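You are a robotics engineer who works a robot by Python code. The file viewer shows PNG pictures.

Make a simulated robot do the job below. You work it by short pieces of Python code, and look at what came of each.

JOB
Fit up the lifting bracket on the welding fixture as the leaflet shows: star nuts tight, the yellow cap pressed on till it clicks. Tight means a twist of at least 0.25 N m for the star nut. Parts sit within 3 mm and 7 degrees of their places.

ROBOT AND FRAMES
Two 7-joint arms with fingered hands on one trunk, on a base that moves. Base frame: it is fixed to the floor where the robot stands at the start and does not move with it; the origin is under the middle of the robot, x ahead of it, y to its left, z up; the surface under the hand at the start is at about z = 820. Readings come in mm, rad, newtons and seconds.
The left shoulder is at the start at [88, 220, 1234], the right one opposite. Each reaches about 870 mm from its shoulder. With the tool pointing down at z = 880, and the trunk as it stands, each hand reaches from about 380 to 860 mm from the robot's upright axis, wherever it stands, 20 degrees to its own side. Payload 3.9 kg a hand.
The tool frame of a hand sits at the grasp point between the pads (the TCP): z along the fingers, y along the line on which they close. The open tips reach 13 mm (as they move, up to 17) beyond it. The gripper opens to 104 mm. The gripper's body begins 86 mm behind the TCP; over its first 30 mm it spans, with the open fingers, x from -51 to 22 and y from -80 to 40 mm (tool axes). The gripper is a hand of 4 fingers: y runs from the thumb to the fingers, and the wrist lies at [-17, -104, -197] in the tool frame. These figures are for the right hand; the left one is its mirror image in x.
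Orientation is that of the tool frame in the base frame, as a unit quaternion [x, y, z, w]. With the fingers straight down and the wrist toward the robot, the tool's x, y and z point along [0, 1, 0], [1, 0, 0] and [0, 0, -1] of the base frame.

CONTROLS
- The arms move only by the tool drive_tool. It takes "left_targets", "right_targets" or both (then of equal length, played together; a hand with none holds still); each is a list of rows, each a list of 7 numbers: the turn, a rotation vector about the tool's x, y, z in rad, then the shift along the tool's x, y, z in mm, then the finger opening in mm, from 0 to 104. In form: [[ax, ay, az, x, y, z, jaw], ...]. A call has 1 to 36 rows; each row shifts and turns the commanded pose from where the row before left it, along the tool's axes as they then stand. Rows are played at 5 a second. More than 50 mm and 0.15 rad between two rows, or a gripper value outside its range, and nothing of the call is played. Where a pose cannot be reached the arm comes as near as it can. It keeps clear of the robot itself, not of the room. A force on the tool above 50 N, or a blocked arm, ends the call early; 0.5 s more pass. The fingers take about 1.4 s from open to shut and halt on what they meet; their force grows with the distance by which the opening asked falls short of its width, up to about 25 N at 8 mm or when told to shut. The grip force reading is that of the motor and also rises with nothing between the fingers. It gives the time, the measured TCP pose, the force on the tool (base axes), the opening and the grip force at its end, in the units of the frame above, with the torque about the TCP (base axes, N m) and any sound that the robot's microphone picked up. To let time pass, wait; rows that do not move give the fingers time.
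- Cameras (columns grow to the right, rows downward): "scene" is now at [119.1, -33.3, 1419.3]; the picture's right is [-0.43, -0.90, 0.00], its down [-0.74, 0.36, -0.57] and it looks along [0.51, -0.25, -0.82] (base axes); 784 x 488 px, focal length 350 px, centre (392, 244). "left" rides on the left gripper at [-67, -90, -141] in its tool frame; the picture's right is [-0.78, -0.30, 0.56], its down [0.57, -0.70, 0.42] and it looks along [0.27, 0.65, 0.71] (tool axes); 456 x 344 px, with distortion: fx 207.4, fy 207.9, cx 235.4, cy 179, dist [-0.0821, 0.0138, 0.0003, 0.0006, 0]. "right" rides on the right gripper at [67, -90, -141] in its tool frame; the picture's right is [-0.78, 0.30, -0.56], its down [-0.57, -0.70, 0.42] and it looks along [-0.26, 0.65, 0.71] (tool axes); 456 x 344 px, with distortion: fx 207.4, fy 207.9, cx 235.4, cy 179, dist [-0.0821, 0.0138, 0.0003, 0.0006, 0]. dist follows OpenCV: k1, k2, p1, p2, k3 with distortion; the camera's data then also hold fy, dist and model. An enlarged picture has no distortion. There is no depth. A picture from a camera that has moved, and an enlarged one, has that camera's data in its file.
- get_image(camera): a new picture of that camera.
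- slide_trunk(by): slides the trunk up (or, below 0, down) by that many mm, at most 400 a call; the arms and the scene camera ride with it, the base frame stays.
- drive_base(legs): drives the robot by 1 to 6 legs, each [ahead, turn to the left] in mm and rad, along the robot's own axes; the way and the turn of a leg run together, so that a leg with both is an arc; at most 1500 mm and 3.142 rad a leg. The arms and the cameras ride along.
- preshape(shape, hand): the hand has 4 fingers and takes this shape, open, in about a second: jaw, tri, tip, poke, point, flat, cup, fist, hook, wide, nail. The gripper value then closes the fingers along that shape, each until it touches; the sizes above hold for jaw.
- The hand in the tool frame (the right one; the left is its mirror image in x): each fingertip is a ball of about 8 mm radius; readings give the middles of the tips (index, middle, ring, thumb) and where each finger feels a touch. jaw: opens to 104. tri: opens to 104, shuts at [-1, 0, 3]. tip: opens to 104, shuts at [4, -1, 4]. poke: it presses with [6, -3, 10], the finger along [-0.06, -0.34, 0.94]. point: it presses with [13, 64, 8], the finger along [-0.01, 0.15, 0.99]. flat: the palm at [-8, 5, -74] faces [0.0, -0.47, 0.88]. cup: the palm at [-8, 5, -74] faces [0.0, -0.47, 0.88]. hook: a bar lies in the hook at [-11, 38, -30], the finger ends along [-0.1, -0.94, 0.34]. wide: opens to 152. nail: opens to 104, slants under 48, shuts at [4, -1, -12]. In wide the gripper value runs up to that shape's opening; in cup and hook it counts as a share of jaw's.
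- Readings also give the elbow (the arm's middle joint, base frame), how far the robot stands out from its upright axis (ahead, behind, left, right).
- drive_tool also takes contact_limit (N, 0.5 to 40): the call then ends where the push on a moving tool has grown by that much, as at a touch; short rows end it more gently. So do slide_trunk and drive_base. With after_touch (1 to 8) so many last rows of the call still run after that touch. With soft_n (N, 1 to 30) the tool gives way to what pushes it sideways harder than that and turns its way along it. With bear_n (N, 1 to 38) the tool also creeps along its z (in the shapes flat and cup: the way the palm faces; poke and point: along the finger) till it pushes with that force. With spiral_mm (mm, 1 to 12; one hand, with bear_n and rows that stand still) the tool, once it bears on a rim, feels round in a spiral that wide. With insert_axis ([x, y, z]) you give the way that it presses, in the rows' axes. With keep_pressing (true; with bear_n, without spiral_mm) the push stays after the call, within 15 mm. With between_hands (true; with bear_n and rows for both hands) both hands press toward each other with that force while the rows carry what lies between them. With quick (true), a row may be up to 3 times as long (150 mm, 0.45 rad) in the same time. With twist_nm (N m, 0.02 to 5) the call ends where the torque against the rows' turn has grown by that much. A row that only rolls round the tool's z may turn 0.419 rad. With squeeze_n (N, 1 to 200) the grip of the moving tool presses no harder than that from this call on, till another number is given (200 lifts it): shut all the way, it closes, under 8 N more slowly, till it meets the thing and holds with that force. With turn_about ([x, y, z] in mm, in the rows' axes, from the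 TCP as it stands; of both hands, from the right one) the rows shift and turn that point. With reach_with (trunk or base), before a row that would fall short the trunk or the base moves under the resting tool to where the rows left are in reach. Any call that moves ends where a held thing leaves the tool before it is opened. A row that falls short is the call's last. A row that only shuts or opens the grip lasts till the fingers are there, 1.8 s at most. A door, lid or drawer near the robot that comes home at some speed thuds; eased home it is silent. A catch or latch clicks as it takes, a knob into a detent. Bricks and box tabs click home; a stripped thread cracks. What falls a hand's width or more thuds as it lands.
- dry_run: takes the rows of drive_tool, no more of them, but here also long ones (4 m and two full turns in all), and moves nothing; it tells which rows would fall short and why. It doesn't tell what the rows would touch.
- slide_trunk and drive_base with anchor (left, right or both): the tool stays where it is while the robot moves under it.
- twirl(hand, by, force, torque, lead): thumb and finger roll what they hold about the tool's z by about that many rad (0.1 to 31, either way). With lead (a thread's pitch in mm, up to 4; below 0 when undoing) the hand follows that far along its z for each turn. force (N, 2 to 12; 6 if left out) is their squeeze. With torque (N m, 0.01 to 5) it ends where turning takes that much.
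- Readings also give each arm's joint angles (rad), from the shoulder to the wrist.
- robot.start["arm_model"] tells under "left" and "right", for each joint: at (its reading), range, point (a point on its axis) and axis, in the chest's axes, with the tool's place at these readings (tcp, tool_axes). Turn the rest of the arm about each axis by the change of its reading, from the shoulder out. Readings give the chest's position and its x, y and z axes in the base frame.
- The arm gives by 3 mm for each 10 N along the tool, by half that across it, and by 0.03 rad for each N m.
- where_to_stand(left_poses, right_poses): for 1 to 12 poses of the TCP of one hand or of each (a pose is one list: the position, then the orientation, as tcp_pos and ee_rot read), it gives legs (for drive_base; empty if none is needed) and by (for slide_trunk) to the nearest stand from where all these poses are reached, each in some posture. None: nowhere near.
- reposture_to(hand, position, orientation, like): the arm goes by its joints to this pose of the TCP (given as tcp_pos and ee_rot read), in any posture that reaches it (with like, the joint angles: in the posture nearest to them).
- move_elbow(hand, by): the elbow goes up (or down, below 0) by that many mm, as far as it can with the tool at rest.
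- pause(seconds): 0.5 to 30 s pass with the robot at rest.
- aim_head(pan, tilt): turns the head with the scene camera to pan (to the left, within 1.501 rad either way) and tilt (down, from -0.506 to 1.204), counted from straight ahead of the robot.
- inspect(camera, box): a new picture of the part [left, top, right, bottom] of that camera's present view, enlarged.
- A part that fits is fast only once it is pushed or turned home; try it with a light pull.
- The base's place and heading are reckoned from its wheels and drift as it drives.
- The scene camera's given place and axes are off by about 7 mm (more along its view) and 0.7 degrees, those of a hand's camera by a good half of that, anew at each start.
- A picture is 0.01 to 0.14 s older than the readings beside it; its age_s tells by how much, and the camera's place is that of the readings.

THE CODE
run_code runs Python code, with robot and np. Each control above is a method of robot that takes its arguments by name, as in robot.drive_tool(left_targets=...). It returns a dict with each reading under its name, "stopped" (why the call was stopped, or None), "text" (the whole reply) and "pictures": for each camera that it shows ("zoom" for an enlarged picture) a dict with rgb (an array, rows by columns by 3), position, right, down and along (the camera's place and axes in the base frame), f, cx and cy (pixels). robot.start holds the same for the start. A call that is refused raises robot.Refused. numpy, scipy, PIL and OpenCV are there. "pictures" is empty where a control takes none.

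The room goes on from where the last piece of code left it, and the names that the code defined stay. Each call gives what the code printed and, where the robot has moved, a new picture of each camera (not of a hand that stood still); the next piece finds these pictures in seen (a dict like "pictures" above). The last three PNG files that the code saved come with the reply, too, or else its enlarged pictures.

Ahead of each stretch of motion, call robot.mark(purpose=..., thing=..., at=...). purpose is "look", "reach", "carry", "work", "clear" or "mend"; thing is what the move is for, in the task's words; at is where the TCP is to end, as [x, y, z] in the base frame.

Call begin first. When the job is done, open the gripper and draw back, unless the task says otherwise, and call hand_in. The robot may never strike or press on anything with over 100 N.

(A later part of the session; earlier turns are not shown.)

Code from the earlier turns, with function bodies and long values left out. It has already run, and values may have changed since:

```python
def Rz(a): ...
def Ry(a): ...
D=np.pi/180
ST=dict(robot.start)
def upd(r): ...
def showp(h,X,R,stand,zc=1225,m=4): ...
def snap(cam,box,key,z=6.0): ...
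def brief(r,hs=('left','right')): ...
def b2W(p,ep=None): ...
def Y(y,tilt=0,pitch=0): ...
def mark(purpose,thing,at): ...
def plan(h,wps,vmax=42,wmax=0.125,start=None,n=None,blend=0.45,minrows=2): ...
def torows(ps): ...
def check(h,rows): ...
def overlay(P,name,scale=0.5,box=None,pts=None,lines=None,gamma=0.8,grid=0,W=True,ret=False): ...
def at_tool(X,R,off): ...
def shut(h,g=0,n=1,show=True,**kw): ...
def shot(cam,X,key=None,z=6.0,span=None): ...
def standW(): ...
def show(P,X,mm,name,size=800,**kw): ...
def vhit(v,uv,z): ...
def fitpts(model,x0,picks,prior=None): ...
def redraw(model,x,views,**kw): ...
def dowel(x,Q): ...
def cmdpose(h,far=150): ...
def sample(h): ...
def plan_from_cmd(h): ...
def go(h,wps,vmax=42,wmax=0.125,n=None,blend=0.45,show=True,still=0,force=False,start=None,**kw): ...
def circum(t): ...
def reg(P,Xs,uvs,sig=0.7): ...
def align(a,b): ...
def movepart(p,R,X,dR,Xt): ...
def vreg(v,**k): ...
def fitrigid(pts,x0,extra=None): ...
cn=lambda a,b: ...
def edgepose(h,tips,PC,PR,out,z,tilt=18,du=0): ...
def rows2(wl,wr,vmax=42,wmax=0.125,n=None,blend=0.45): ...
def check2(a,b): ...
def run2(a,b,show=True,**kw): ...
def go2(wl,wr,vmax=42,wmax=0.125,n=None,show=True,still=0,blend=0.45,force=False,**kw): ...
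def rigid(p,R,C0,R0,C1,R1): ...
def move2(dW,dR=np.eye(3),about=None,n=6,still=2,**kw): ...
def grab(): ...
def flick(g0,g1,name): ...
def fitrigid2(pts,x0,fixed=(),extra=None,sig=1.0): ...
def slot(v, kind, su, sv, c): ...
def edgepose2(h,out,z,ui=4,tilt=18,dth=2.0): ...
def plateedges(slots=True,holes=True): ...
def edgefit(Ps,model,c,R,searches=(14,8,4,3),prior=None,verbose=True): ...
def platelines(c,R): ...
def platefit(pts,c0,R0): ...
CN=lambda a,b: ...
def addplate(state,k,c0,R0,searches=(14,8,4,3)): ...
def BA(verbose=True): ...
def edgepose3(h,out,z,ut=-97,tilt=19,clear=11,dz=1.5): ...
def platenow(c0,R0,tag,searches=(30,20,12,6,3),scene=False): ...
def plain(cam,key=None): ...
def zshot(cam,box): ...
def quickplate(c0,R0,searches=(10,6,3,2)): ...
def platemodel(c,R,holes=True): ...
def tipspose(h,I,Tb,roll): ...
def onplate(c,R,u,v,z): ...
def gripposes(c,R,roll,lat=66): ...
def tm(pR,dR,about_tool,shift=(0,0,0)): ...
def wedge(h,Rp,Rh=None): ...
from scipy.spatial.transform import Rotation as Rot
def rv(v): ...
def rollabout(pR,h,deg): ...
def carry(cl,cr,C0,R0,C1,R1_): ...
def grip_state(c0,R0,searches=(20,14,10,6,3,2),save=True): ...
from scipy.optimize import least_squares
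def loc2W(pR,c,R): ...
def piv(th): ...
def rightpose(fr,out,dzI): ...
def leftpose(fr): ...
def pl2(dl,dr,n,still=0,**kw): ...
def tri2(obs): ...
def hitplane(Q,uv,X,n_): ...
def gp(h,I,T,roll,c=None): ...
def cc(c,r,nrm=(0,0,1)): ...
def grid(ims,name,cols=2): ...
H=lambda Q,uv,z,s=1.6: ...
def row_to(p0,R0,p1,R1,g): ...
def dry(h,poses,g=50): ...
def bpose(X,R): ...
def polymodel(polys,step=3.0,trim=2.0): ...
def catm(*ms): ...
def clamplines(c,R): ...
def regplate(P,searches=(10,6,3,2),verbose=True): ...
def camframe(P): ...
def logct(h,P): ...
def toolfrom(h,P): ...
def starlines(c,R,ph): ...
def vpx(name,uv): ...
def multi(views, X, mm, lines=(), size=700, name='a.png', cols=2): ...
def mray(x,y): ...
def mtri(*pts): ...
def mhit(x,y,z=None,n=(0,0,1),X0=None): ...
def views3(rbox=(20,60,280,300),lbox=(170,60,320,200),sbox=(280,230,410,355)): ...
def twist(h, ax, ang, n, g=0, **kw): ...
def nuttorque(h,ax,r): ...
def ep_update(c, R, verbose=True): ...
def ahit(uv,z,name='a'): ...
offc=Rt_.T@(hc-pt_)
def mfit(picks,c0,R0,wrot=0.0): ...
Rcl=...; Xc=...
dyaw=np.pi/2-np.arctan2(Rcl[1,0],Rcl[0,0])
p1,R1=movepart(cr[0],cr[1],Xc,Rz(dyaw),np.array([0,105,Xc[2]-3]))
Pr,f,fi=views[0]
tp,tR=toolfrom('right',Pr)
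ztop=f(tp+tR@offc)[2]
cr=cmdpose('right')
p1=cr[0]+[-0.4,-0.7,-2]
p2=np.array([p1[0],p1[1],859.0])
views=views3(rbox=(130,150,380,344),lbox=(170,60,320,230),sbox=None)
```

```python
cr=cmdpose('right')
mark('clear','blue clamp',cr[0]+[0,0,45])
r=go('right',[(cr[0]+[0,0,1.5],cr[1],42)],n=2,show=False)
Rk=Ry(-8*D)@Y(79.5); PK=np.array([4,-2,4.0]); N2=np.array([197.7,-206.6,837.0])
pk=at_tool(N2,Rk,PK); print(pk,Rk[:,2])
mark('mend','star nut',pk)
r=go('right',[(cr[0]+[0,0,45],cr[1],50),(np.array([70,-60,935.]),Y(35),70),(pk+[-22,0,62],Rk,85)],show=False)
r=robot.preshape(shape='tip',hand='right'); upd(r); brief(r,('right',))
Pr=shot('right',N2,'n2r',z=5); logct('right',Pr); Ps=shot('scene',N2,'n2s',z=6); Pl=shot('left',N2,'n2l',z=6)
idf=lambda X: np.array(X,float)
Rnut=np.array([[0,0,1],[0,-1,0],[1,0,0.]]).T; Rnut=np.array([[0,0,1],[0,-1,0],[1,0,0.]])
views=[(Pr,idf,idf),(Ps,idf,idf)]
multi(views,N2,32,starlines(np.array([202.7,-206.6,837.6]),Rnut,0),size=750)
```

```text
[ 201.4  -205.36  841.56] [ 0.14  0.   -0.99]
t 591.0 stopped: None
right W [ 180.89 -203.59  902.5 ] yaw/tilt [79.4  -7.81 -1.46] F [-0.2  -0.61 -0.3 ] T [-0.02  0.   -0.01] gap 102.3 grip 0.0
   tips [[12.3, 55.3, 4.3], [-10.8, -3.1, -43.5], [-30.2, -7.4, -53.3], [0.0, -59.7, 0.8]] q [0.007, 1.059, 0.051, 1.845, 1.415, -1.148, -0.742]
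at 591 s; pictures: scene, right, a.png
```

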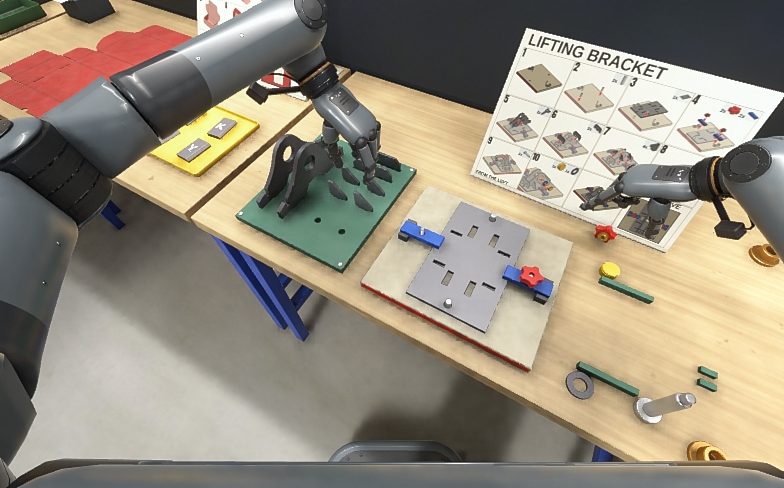

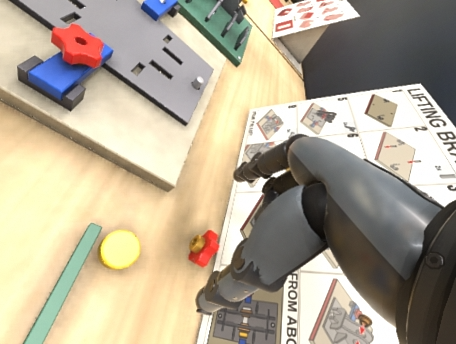

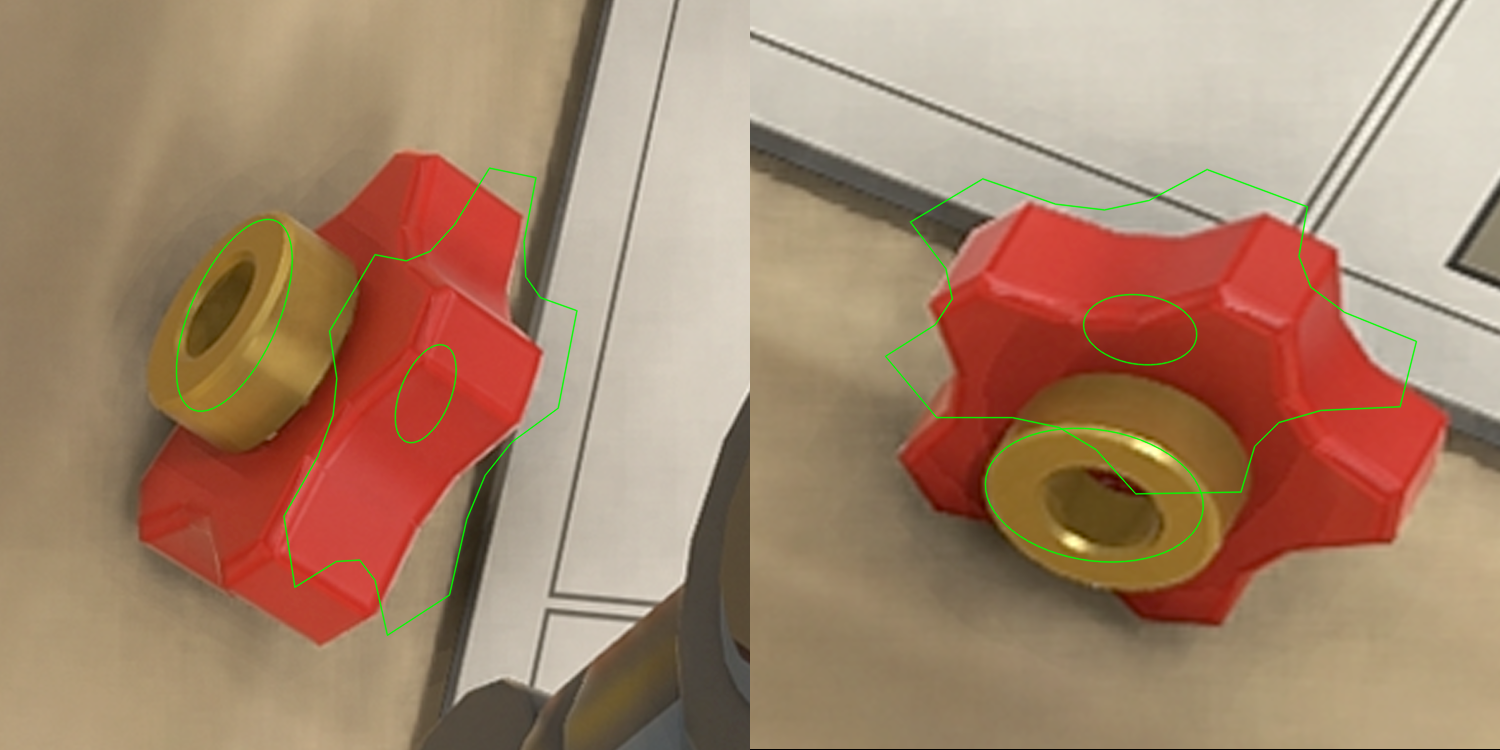

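```python
B=mtri((222,306),(1103,508)); print(B)
pts={}
for nm,a_,b_ in (('bl',(435,288),(1222,287)),('br',(421,349),(1283,323)),('tl',(541,351),(1266,213)),('tr',(522,417),(1336,250)),('Lb',(437,153),(988,275)),('Lt',(520,214),(1030,203)),('Rb',(271,540),(1393,490)),('Rt',(377,612),(1446,418))):
    pts[nm]=mtri(a_,b_); print(nm,pts[nm])
print('leaflet edge',mhit(500,470,826.5),mhit(560,200,826.5))
```

```text
(array([ 180.49, -207.05,  839.12]), array([0.18, 0.18]))
bl (array([ 188.61, -205.78,  858.58]), array([0.52, 0.52]))
br (array([ 188.25, -210.85,  858.22]), array([0., 0.]))
tl (array([ 199.1 , -207.37,  858.61]), array([0.02, 0.02]))
tr (array([ 198.14, -213.05,  858.74]), array([0.29, 0.29]))
Lb (array([ 191.66, -191.27,  848.31]), array([0.09, 0.09]))
Lt (array([ 201.5 , -192.9 ,  848.02]), array([0.01, 0.01]))
Rb (array([ 185.3 , -225.1 ,  847.96]), array([0.03, 0.03]))
Rt (array([ 195.77, -227.56,  847.82]), array([0.39, 0.39]))
leaflet edge [ 219.52 -206.56  826.5 ] [ 220.17 -180.21  826.5 ]
at 591 s; pictures: none, as the robot has not moved
```

```python
ya=-10
Rk=Rz(ya*D)@Ry(-8*D)@Y(79.5); N2=np.array([193.3,-209.2,836.8]); PK=np.array([4,-1.5,3.8])
pk=at_tool(N2,Rk,PK)
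mark('mend','star nut',pk)
r=go('right',[(pk+[-6,1,26],Rk,56)],n=3,show=False)
r=go('right',[(pk,Rk,54)],n=5,contact_limit=3)
if r['stopped'] is None:
    r=shut('right',0,n=6,squeeze_n=7)
Pr=shot('right',N2,'n2r',z=5); logct('right',Pr); Ps=shot('scene',N2,'n2s',z=6)
views=[(Pr,idf,idf),(Ps,idf,idf)]
multi(views,N2,36,[],size=750)
```

```text
t 593.8 stopped: None
right W [ 196.74 -208.55  839.  ] yaw/tilt [69.74 -8.05 -1.4 ] F [ 0.08 -0.5   1.  ] T [-0.02  0.    0.02] gap 55.7 grip 0.1
   tips [[10.6, 34.1, 4.1], [-10.9, -3.2, -44.9], [-29.9, -6.7, -52.8], [0.7, -35.7, 4.0]] q [0.0, 0.977, -0.049, 1.759, 1.232, -0.997, -0.634]
   >> right joints allow a turn about the tool's z of: [4.189, -2.793]
t 596.5 stopped: None
right W [ 196.71 -208.45  839.1 ] yaw/tilt [69.63 -8.04 -1.41] F [0.01 0.54 1.2 ] T [-0.01 -0.01  0.03] gap 29.4 grip 6.8
   tips [[8.2, 19.2, 3.8], [-11.3, -3.1, -56.5], [-29.9, -6.0, -63.7], [-1.3, -24.0, 2.4]] q [0.0, 0.977, -0.049, 1.761, 1.232, -0.997, -0.634]
   >> left_mean force: [0.16, -0.02, 0.06]
   >> right_mean force: [0.04, -0.04, -0.09]
   >> right_touch: [[6.7, 15.6, -1.5], -, -, [-0.7, -20.2, -3.8]]
   >> right joints allow a turn about the tool's z of: [4.189, -2.793]
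at 596 s; pictures: scene, right, a.png
```

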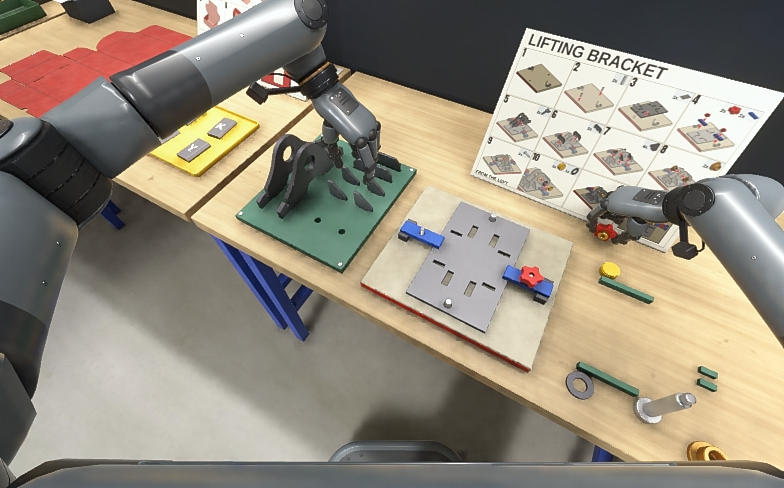

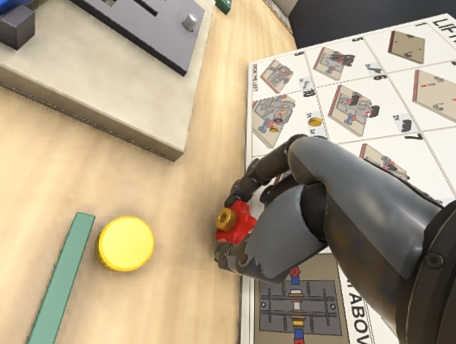

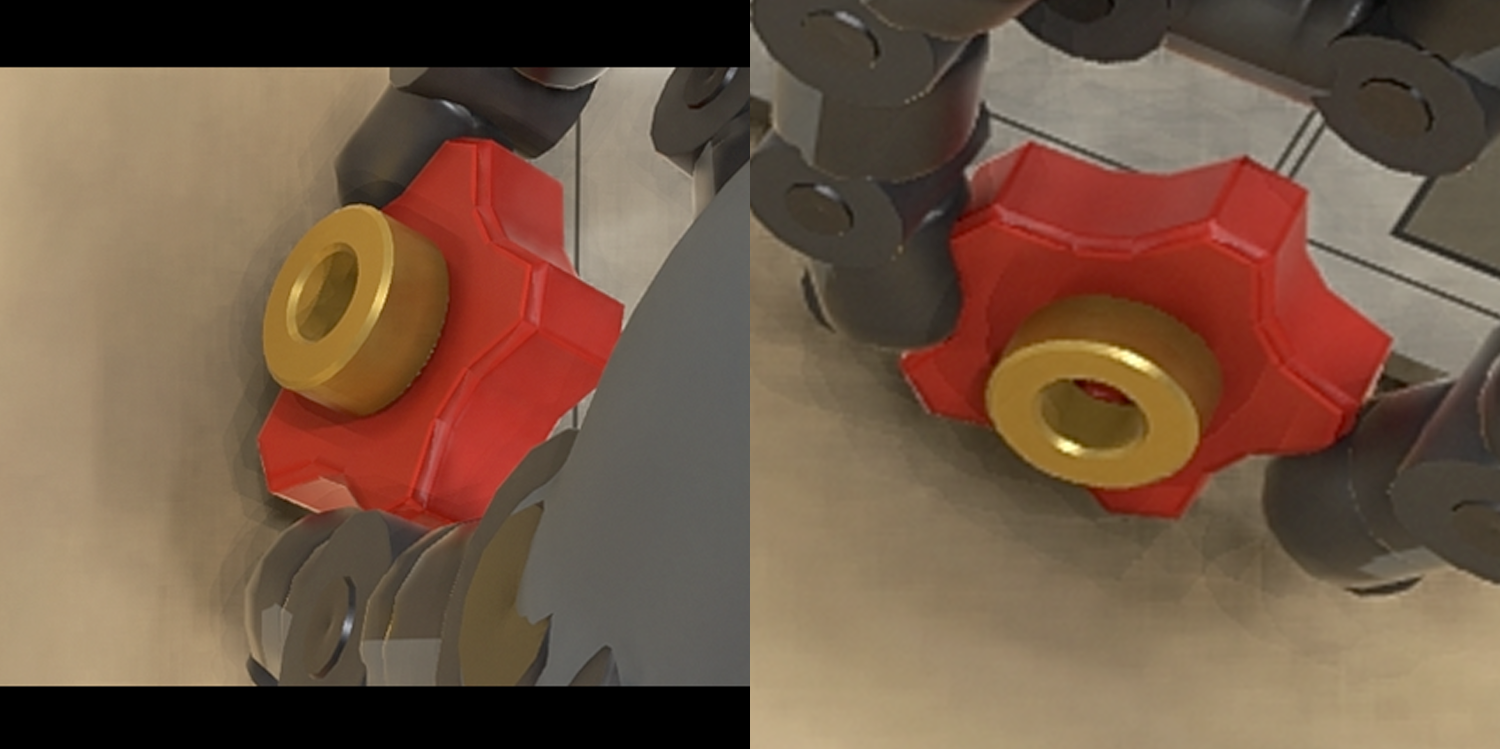

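```python
def lobe(a,z,r=19.3): return (r*np.cos(a*D),r*np.sin(a*D),z)
Rn0=Rz(-10*D)@Rnut
print(Rn0, np.linalg.det(Rn0))
# nut frame: z toward knob top, x up (top lobe), y = -v
picks=[((0,0,-20),(326,295)),((0,0,-20),(1093,414)),(lobe(-9,-10.5),(540,263)),(lobe(-9,-10.5),(1213,221)),(lobe(9,-10.5),(535,322)),(lobe(9,-10.5),(1270,253)),(lobe(-9,-0.5),(623,306)),(lobe(-9,-0.5),(1245,156)),(lobe(-63,-10.5),(484,140)),(lobe(-63,-10.5),(1000,208)),(lobe(-63,-0.5),(560,182)),(lobe(-63,-0.5),(1031,142)),(lobe(63,-10.5),(421,500)),(lobe(63,-10.5),(1354,404))]
Xn,Rn_=mfit(picks,np.array([199,-210,838.]),Rn0); print(Rn_[:,2])
tp,tR=toolfrom('right',Pr); n_t=tR.T@(Xn-tp); nR_t=tR.T@Rn_; print(n_t,nR_t[:,2])
def setdown(rho,X):
    R=Ry(-rho*D)@Y(79.5); Rn2=R@nR_t; top=R@n_t
    ax=Rn2[:,2]; face=top-20*ax; dn=-(np.array([0,0,1.])-ax*ax[2]); dn/=np.linalg.norm(dn); rim=face+8.3*dn
    p=np.array([X[0],X[1],820.3])-rim
    box=[R@np.array(c_) for c_ in ((92.6,-101,-156),(86,-85,-138),(25,25,-86),(20,35,-40),(16,20,4),(10,-25,4))]
    return p,R,np.degrees(np.arccos(ax[2])),[round((p+b)[2]-820.3,1) for b in box],ax
for rho in (56,60,62,64): print(rho,*setdown(rho,(200,-400))[::2],setdown(rho,(200,-400))[3])
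p,R=setdown(62,(200,-400))[:2]
print(dry('right',[(cmdpose('right')[0]+[-15,0,50],cmdpose('right')[1]),(p+[0,0,50],R),(p,R)],0))
```

```text
[[ 0.   -0.17  0.98]
 [ 0.   -0.98 -0.17]
 [ 1.    0.    0.  ]] 0.9999999999999999
fit [ 200.28 -208.07  842.97] [ -85.98  -85.54 -101.26] res [1.18 0.14 0.11 0.28 0.64 0.3  0.54 0.43 0.2  0.42 0.31 0.56 0.21 0.86]
[ 0.99 -0.13 -0.02]
[-3.5   1.52 -1.65] [-0.96  0.22  0.16]
56 [ 206.85 -400.37  836.58] 43.0280542631061 [0.68 0.04 0.73] [np.float64(12.8), np.float64(10.5), np.float64(47.8), np.float64(27.6), np.float64(4.0), np.float64(2.1)]
60 [ 205.7  -400.43  837.02] 39.037058445343334 [0.63 0.04 0.78] [np.float64(-0.1), np.float64(-0.9), np.float64(42.4), np.float64(25.2), np.float64(4.3), np.float64(2.3)]
62 [ 205.12 -400.46  837.21] 37.04216191529556 [0.6  0.04 0.8 ] [np.float64(-6.5), np.float64(-6.6), np.float64(39.6), np.float64(24.0), np.float64(4.4), np.float64(2.3)]
64 [ 204.53 -400.5   837.38] 35.04775988140388 [0.57 0.04 0.82] [np.float64(-12.9), np.float64(-12.4), np.float64(36.8), np.float64(22.7), np.float64(4.5), np.float64(2.4)]
every row is in reach
at 596 s; pictures: scene
```

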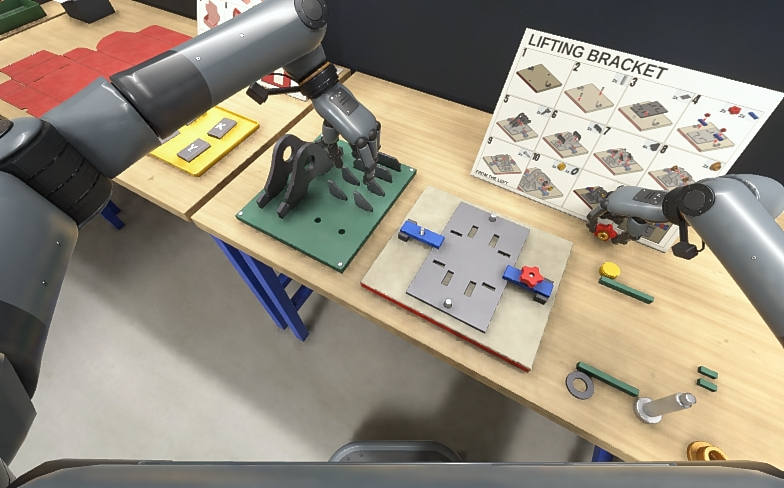

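```python
def setdown2(rho,X,yaw=0,z0=840.7):
    R=Rz(yaw*D)@Ry(-rho*D)@Y(79.5); Rn2=R@nR_t; top=R@n_t
    ax=Rn2[:,2]; face=top-20*ax; dn=-(np.array([0,0,1.])-ax*ax[2]); dn/=np.linalg.norm(dn); rim=face+8.3*dn
    p=np.array([X[0]-face[0],X[1]-face[1],z0-rim[2]])
    return p,R,np.degrees(np.arccos(ax[2]))
HB={'camback':(92.6,-101,-156),'camfront':(86,-85,-138),'caminner':(55,-85,-135),'MCP':(25,25,-86),'PIP':(20,35,-40),'itip':(16,20,4),'ttip':(10,-25,4),'thumbbase':(20,-60,-70),'wrist':(-17,-104,-197),'wristlow':(30,-104,-197)}
c0=cmdpose('right')
for rho,X,yaw in ((80,(-70,-118),0),(86,(-70,-118),0),(80,(-70,-118),10),(80,(-70,-118),-15),(80,(-70,118),-15),(80,(-70,118),-30)):
    p,R,th=setdown2(rho,X,yaw)
    print(rho,X,yaw,p,round(th,1)); print('   ',{k:np.round(p+R@np.array(v)).astype(int).tolist() for k,v in HB.items()})
    Rm=Rz(yaw*D)@Ry(-45*D)@Y(79.5)
    print('   ',dry('right',[(c0[0]+[-15,0,70],c0[1]),(np.array([60,-150,950.]),Rm),(p+[0,0,60],R),(p,R)],0))
    showp('right',p,R,standW()[0],zc=standW()[1],m=2)
```

```text
80 (-70, -118) 0 [ -62.53 -117.98  858.37] 19.1
    {'camback': [-235, -200, 778], 'camfront': [-216, -186, 784], 'caminner': [-208, -192, 813], 'MCP': [-151, -89, 854], 'PIP': [-104, -80, 852], 'itip': [-61, -95, 846], 'ttip': [-61, -141, 844], 'thumbbase': [-137, -173, 840], 'wrist': [-257, -223, 890], 'wristlow': [-265, -215, 845]}
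    every row is in reach
    [-0.42  1.08 -0.87  2.07 -1.72 -0.98  0.98] elbow [ -12. -463. 1063.] marg 0.44
    [-0.67  0.86 -0.57  2.07 -1.97 -0.72  1.09] elbow [ -80. -420. 1048.] marg 0.44
86 (-70, -118) 0 [ -64.13 -117.98  858.25] 13.2
    {'camback': [-227, -200, 760], 'camfront': [-209, -186, 768], 'caminner': [-204, -192, 798], 'MCP': [-151, -89, 844], 'PIP': [-105, -80, 848], 'itip': [-61, -95, 846], 'ttip': [-61, -141, 844], 'thumbbase': [-136, -173, 833], 'wrist': [-261, -223, 870], 'wristlow': [-264, -215, 824]}
    every row is in reach
    [-0.31  1.09 -1.    2.01 -1.76 -1.11  0.97] elbow [  11. -465. 1057.] marg 0.51
    [ 0.22  1.19 -1.61  2.01 -1.51 -1.46  0.95] elbow [ 118. -479. 1077.] marg 0.50
80 (-70, -118) 10 [ -62.65 -116.68  858.37] 19.1
    {'camback': [-218, -228, 778], 'camfront': [-202, -210, 784], 'caminner': [-193, -214, 813], 'MCP': [-155, -103, 854], 'PIP': [-110, -86, 852], 'itip': [-65, -94, 846], 'ttip': [-57, -139, 844], 'thumbbase': [-126, -184, 840], 'wrist': [-236, -254, 890], 'wristlow': [-245, -247, 845]}
    every row is in reach
    [ 0.66  1.29 -2.08  2.07 -1.44 -1.47  1.14] elbow [ 182. -483. 1134.] marg 0.44
    [-0.59  1.08 -0.6   2.08 -2.02 -0.73  1.28] elbow [ -43. -462. 1081.] marg 0.44
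80 (-70, -118) -15 [ -62.78 -119.91  858.37] 19.1
    {'camback': [-251, -155, 778], 'camfront': [-228, -146, 784], 'caminner': [-222, -153, 813], 'MCP': [-140, -69, 854], 'PIP': [-93, -72, 852], 'itip': [-55, -99, 846], 'ttip': [-67, -142, 844], 'thumbbase': [-149, -154, 840], 'wrist': [-278, -171, 890], 'wristlow': [-283, -161, 845]}
    every row is in reach
    [-0.36  0.89 -0.98  2.04 -1.57 -1.21  0.75] elbow [ -10. -429. 1018.] marg 0.47
    [-0.07  1.02 -1.29  2.05 -1.41 -1.45  0.77] elbow [  61. -454. 1031.] marg 0.46
80 (-70, 118) -15 [-62.78 116.09 858.37] 19.1
    {'camback': [-251, 81, 778], 'camfront': [-228, 90, 784], 'caminner': [-222, 83, 813], 'MCP': [-140, 167, 854], 'PIP': [-93, 164, 852], 'itip': [-55, 137, 846], 'ttip': [-67, 94, 844], 'thumbbase': [-149, 82, 840], 'wrist': [-278, 65, 890], 'wristlow': [-283, 75, 845]}
    every row is in reach
    [ 0.07  0.19 -1.1   1.52 -1.46 -1.24  0.43] elbow [ 104. -250.  920.] marg 0.59
    [ 0.45  0.33 -1.47  1.56 -1.05 -1.59  0.55] elbow [ 208. -280.  956.] marg 0.42
80 (-70, 118) -30 [-63.52 114.29 858.37] 19.1
    {'camback': [-254, 129, 778], 'camfront': [-230, 132, 784], 'caminner': [-226, 123, 813], 'MCP': [-125, 184, 854], 'PIP': [-81, 168, 852], 'itip': [-51, 133, 846], 'ttip': [-74, 94, 844], 'thumbbase': [-155, 103, 840], 'wrist': [-285, 120, 890], 'wristlow': [-287, 132, 845]}
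    every row is in reach
    [ 0.4   0.13 -1.35  1.36 -1.07 -1.74  0.51] elbow [ 194. -223.  942.] marg 0.27
    [-0.12 -0.18 -0.82  1.32 -1.82 -1.22  0.45] elbow [  58. -151.  926.] marg 0.22
at 596 s; pictures: scene
```

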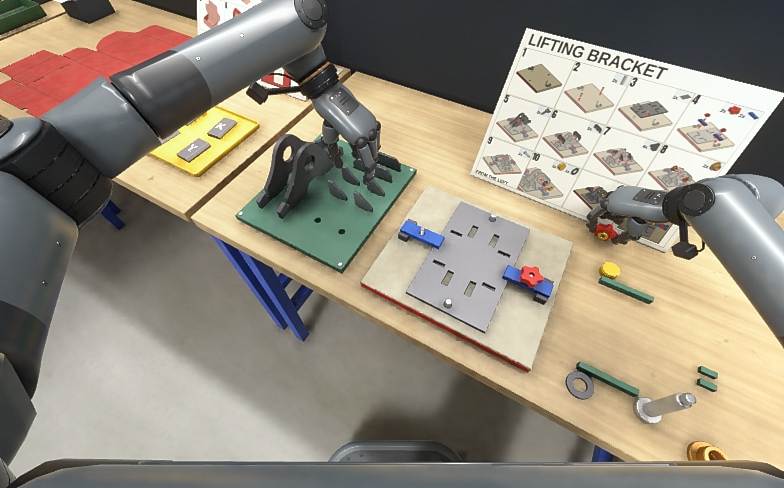

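```python
p,R,th=setdown2(82,(-85,-125),0); print(p,th)
c0=cmdpose('right'); Rm=Ry(-45*D)@Y(79.5)
mark('mend','star nut',p)
r=go('right',[(c0[0]+[-12,0,45],c0[1],0),(np.array([70,-160,955.]),Rm,0),(p+[0,0,55],R,0),(p+[0,0,14],R,0)],vmax=36)
Pr=shot('right',p,'n2r',z=3); logct('right',Pr); Ps=shot('scene',p,'n2s',z=6)
views=[(Pr,idf,idf),(Ps,idf,idf)]
tp,tR=toolfrom('right',Pr)
multi(views,p+[-5,0,8],45,starlines(tp+tR@n_t,tR@nR_t,0),size=750)
```

```text
[ -78.06 -124.98  858.35] 17.149323337616213
t 600.2 stopped: None
right W [ -77.58 -126.66  873.8 ] yaw/tilt [ 36.34 -76.67 -52.97] F [-0.43  0.59  0.  ] T [ 0.02 -0.02  0.  ] gap 30.1 grip 6.8
   tips [[8.2, 19.2, 3.8], [-10.9, -2.7, -57.4], [-29.7, -4.3, -65.1], [-0.6, -23.0, 0.8]] q [-1.103, 0.112, -0.485, 2.244, -0.15, 0.379, -1.41]
   >> right_touch: [[6.8, 15.7, 0.2], -, -, [0.2, -20.6, -3.8]]
   >> right joints allow a turn about the tool's z of: [1.222, -1.396]
at 600 s; pictures: scene, right, a.png
```

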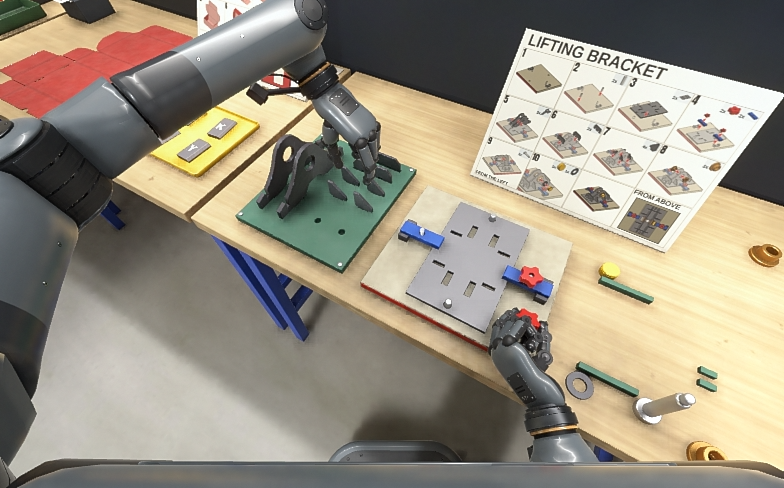

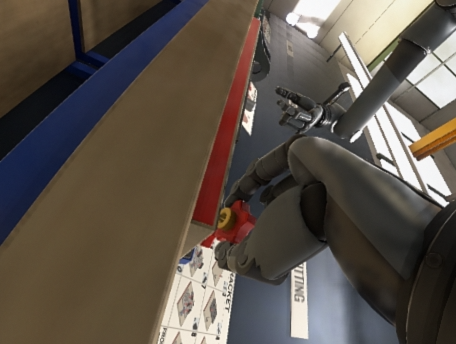

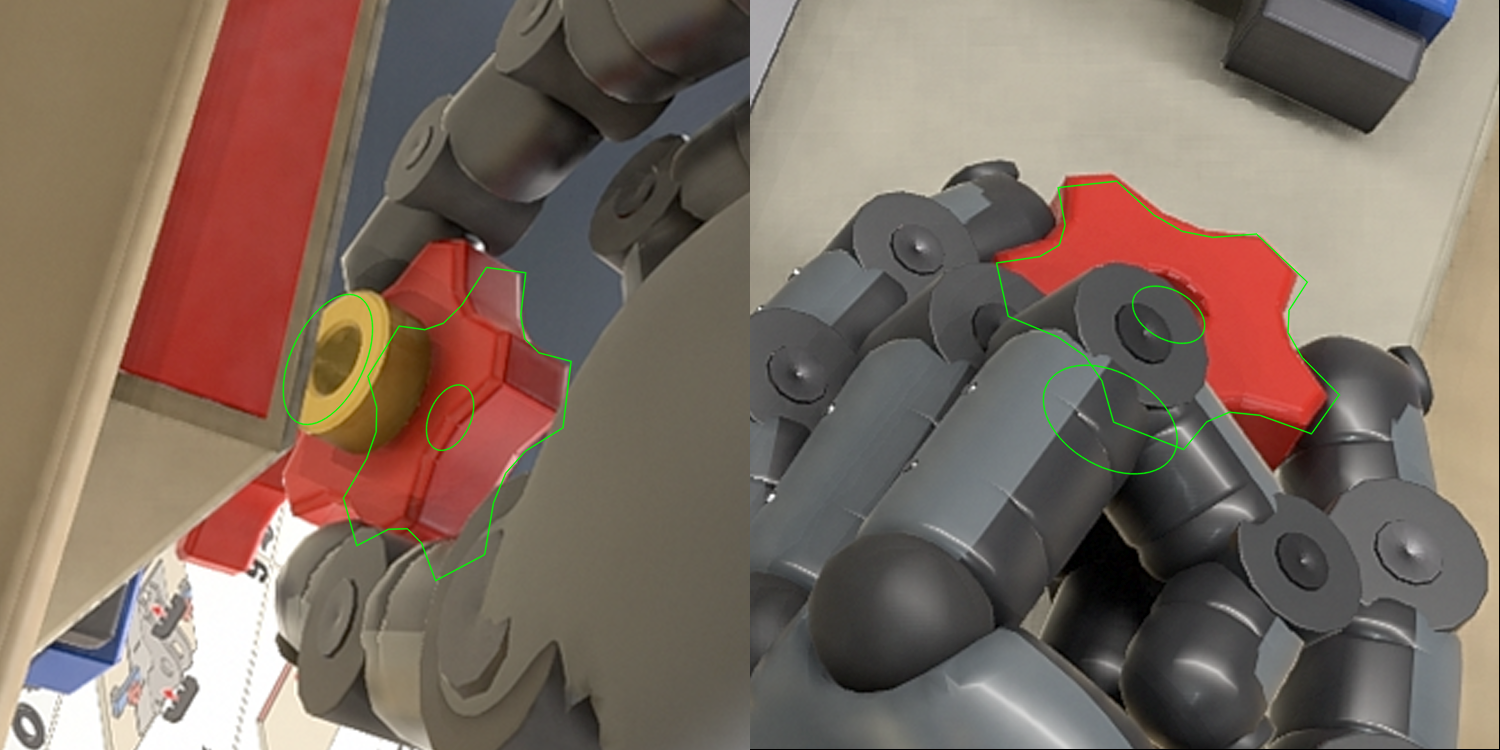

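```python
print(b2W(np.array(ST['right_elbow'])))
r=go('right',[(p+[0,0,-4],R,0)],n=6,contact_limit=2.5)
print(cmdpose('right')[0])
Pr=shot('right',p,'n2r',z=3); logct('right',Pr); Ps=shot('scene',p,'n2s',z=6)
views=[(Pr,idf,idf),(Ps,idf,idf)]
tp,tR=toolfrom('right',Pr)
multi(views,p+[-5,0,0],45,starlines(tp+tR@n_t,tR@nR_t,0),size=750)
```

```text
[-547.72 -374.42 1055.3 ]
t 602.2 stopped: stopped in row 6 (right hand): the force on the tool changed by as much as was asked; the commanded pose now lies on the row's line, as far along as the tool got
right W [ -78.9  -124.27  857.7 ] yaw/tilt [ 37.16 -76.67 -52.23] F [-0.15 -0.16  0.5 ] T [ 0.01 -0.01  0.02] gap 30.0 grip 6.5
   tips [[7.9, 16.6, 3.1], [-10.9, -2.7, -57.4], [-29.7, -4.3, -65.1], [-0.6, -23.0, 0.8]] q [-1.07, 0.131, -0.483, 2.201, -0.065, 0.396, -1.478]
   >> right_touch: [[6.8, 15.2, -3.3], -, -, [2.8, -20.6, -6.3]]
   >> right joints allow a turn about the tool's z of: [1.571, -1.047]
   >> stopped in row 6 (right hand): the force on the tool changed by as much as was asked; the commanded pose now lies on the row's line, as far along as the tool got
[ -78.17 -124.5   855.1 ]
at 602 s; pictures: scene, right, a.png
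```

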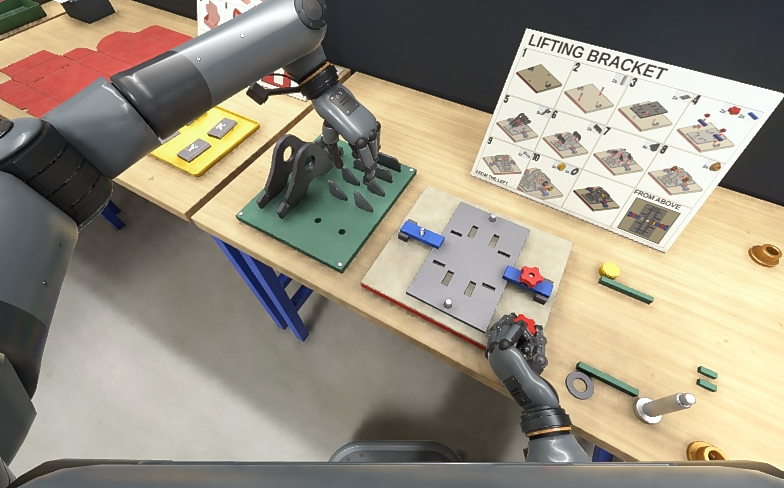

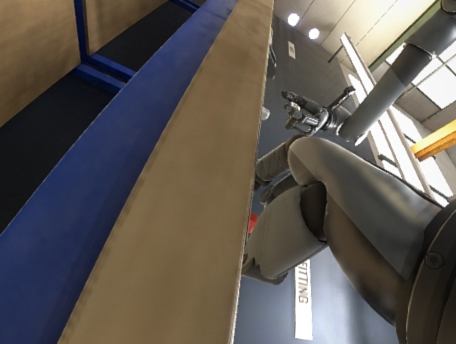

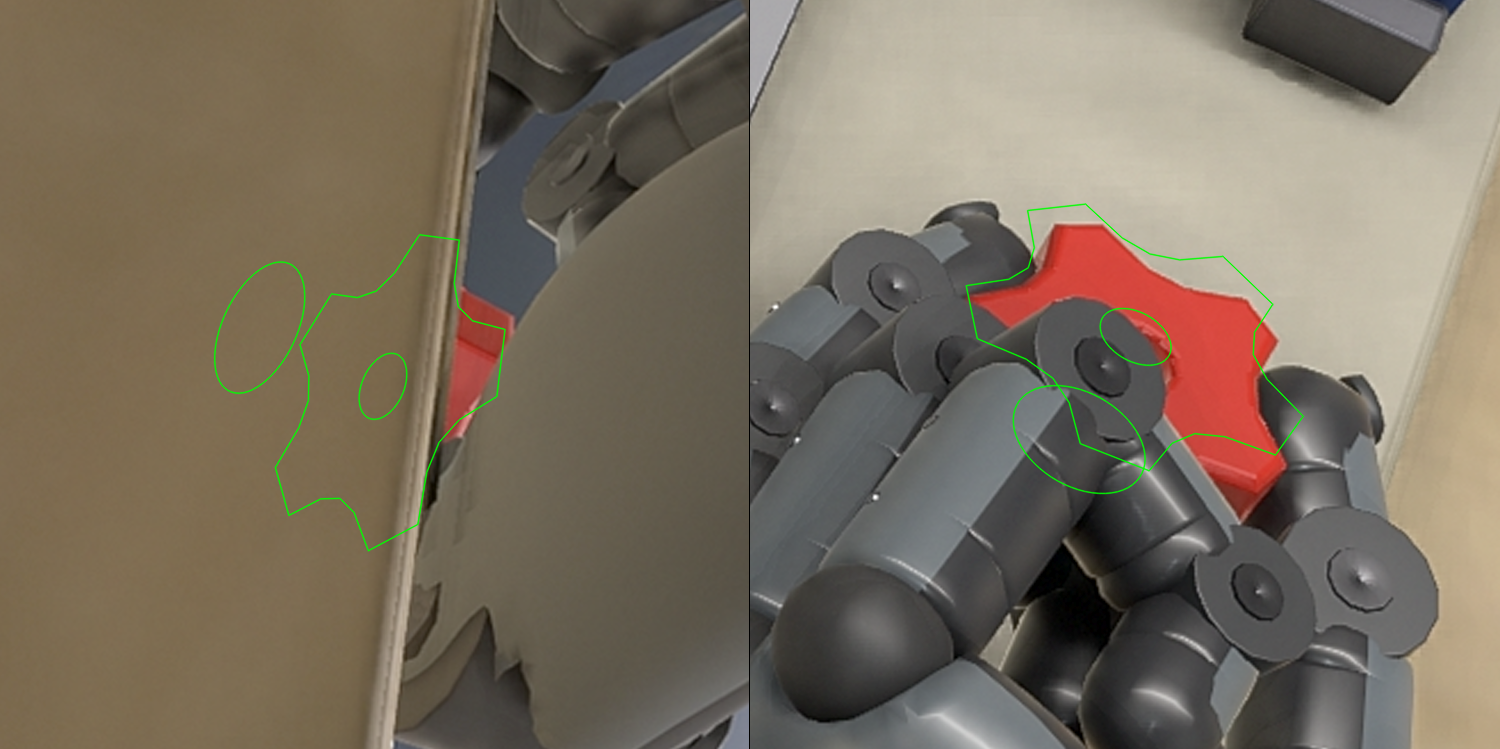

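```python
cr=cmdpose('right')
r=go('right',[(cr[0],cr[1],58)],n=2,still=2,show=False)
Ps=shot('scene',p,'n2s',z=6); show(Ps,p+[-5,0,0],45,'b.png')
mark('clear','star nut',[-55,-135,930])
r=go('right',[(cr[0]+[0,0,55],cr[1],62),(np.array([-20,-140,945.]),Ry(-45*D)@Y(79.5),62),(np.array([-50,-130,925.]),Y(65),62)],vmax=36)
print(b2W(np.array(ST['right_elbow'])))
Ps=shot('scene',[-85,-125,855],'n2s',z=6); show(Ps,[-85,-125,855],45,'a.png')
```

```text
Traceback (most recent call last):
  File "code170", line 5, in <module>
    r=go('right',[(cr[0]+[0,0,55],cr[1],62),(np.array([-20,-140,945.]),Ry(-45*D)@Y(79.5),62),(np.array([-50,-130,925.]),Y(65),62)],vmax=36)
  File "code38", line 12, in go
    if not ok and not force: raise RuntimeError('NOT MOVED: '+t)
                             ^^^^^^^^^^^^^^^^^^^^^^^^^^^^^^^^^^^
RuntimeError: NOT MOVED: right hand would fall short: row 7, 8, 9, 10, 11, 12, 13, 14, 15 (row 7: joint 4 at its end (1 is at the shoulder); short by 10.0 mm and 0.105 rad; another posture of the arm reaches the last pose; with reach_with the robot looks for a place from which the rows are in reach)
right fingertips at the last pose, as now bent (base frame): [[409.0, -296.0, 921.0], [395.0, -339.0, 971.0], [406.0, -354.0, 979.0], [363.0, -355.0, 922.0]]
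at 604 s; pictures: scene, right, b.png
```

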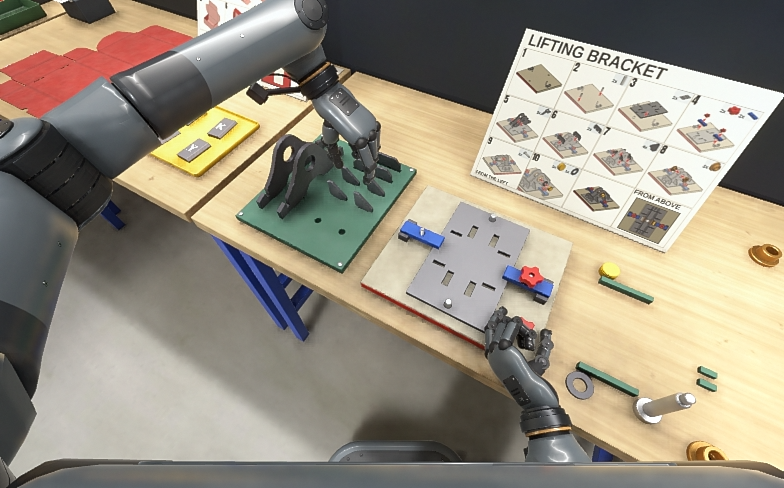

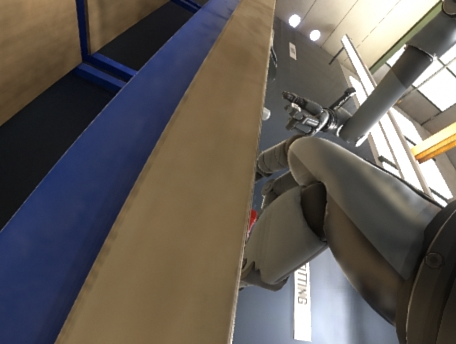

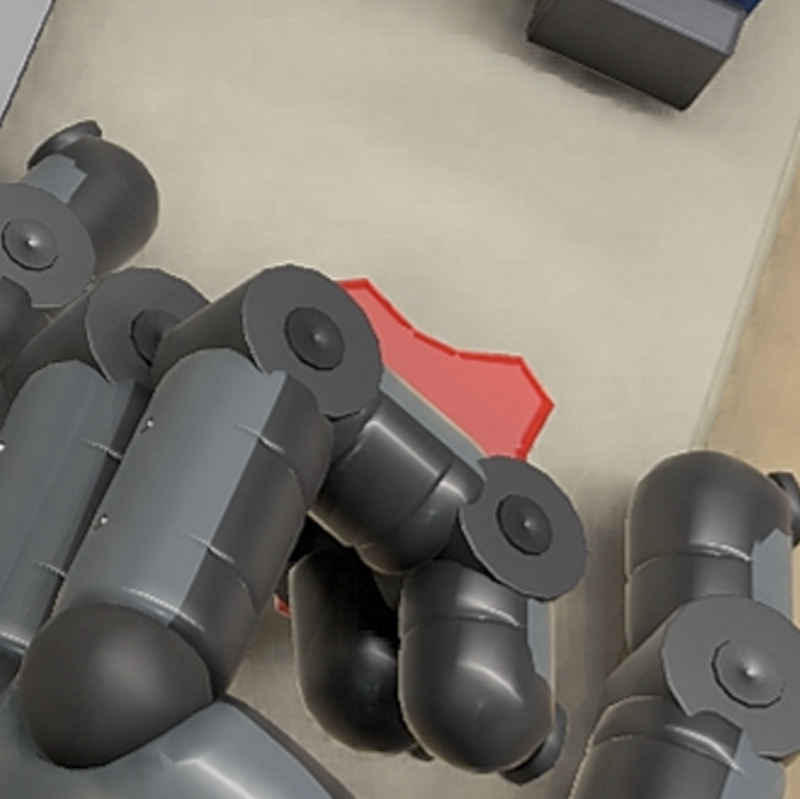

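```python
wps=[(cr[0]+[0,0,55],cr[1],62),(np.array([70,-160,950.]),Ry(-45*D)@Y(79.5),62),(np.array([30,-135,925.]),Y(60),62)]
print(check('right',torows(plan('right',wps,vmax=36,start=cmdpose('right'))))[1][:300] if False else '')
r=go('right',wps,vmax=36)
print(b2W(np.array(ST['right_elbow'])))
Ps=shot('scene',[-85,-125,855],'n2s',z=6); show(Ps,[-85,-125,855],45,'a.png')
```

```text
t 607.9 stopped: None
right W [  29.38 -134.5   925.4 ] yaw/tilt [59.73  0.    0.  ] F [ 0.84 -0.54 -0.9 ] T [-0.02 -0.03 -0.01] gap 64.1 grip 0.1
   tips [[10.1, 37.7, 3.1], [-10.5, -3.1, -46.5], [-29.5, -7.1, -53.7], [-0.1, -40.6, 2.6]] q [-0.363, 1.398, -0.002, 2.445, 1.025, -0.836, 0.304]
   >> right joints allow a turn about the tool's z of: [1.396, -3.665]
[-193.33 -532.55 1162.6 ]
at 608 s; pictures: scene, right, a.png
```

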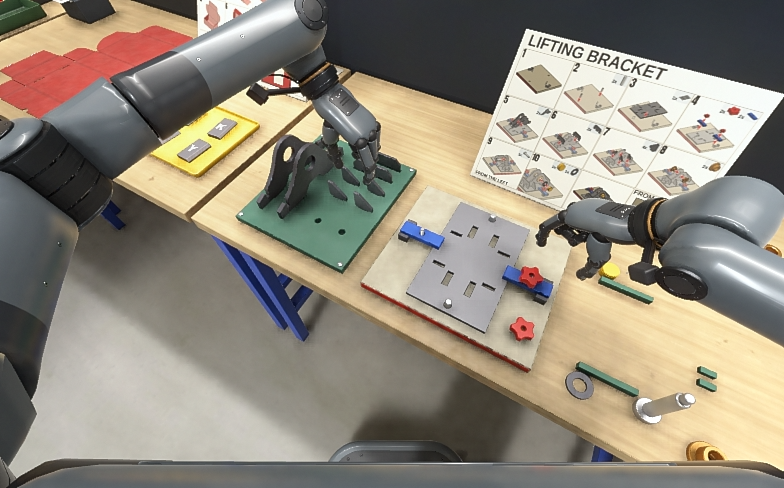

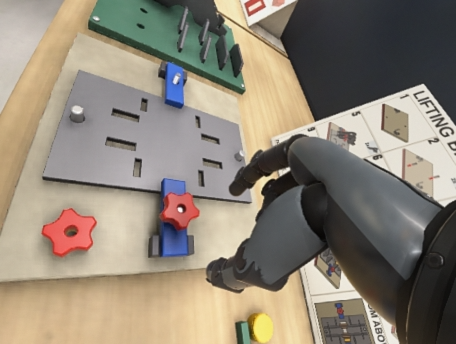

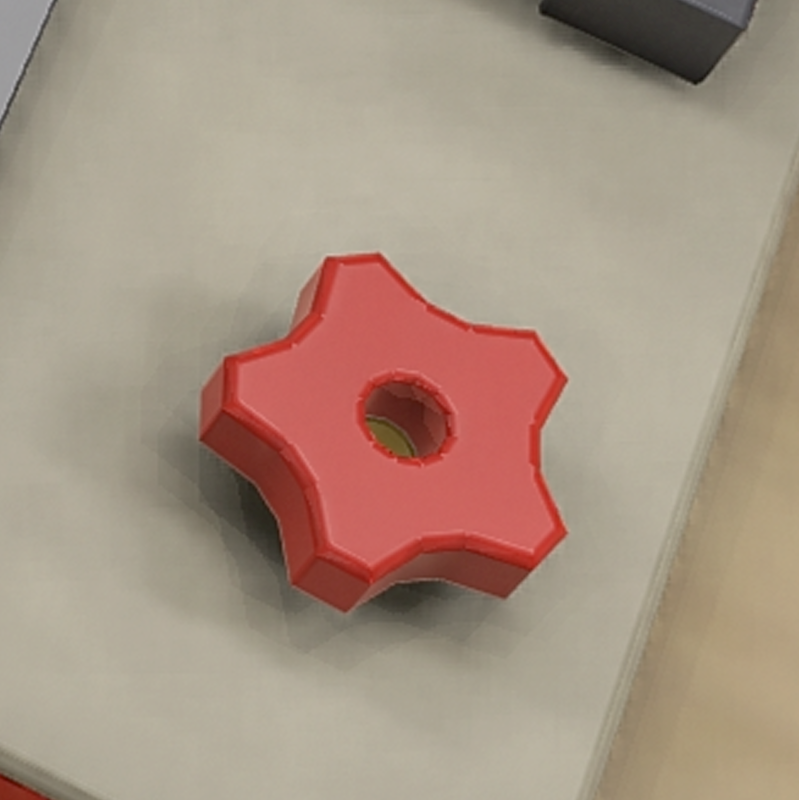

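```python
Ps=snap('scene',(230,100,570,370),'rack_s2',z=6); fs2,dR,fs2i=regplate(Ps)
Pr=snap('right',(20,0,260,290),'rack_r2',z=5); fr2,dR,fr2i=regplate(Pr); logct('right',Pr)
Pl=snap('left',(170,60,456,344),'rack_l2',z=4); fl2,dR,fl2i=regplate(Pl); logct('left',Pl)
RV=[(Ps,fs2,fs2i),(Pr,fr2,fr2i),(Pl,fl2,fl2i)]
multi(RV[:2],np.array([-88,-128,860.]),30,[],size=700)
overlay(Ps,'b.png',scale=1.2,box=(0,150,1250,1100))
```

```text
n 273 inl 0.99 c [  1.48  -0.23 847.82] ypr [-0.27 -0.25  0.01]
n 265 inl 0.99 c [  2.57  -1.9  847.98] ypr [-0.56  0.05 -0.32]
n 182 inl 0.93 c [  0.34   2.08 850.75] ypr [-0.44  0.28  0.27]
at 608 s; pictures: a.png, b.png
```

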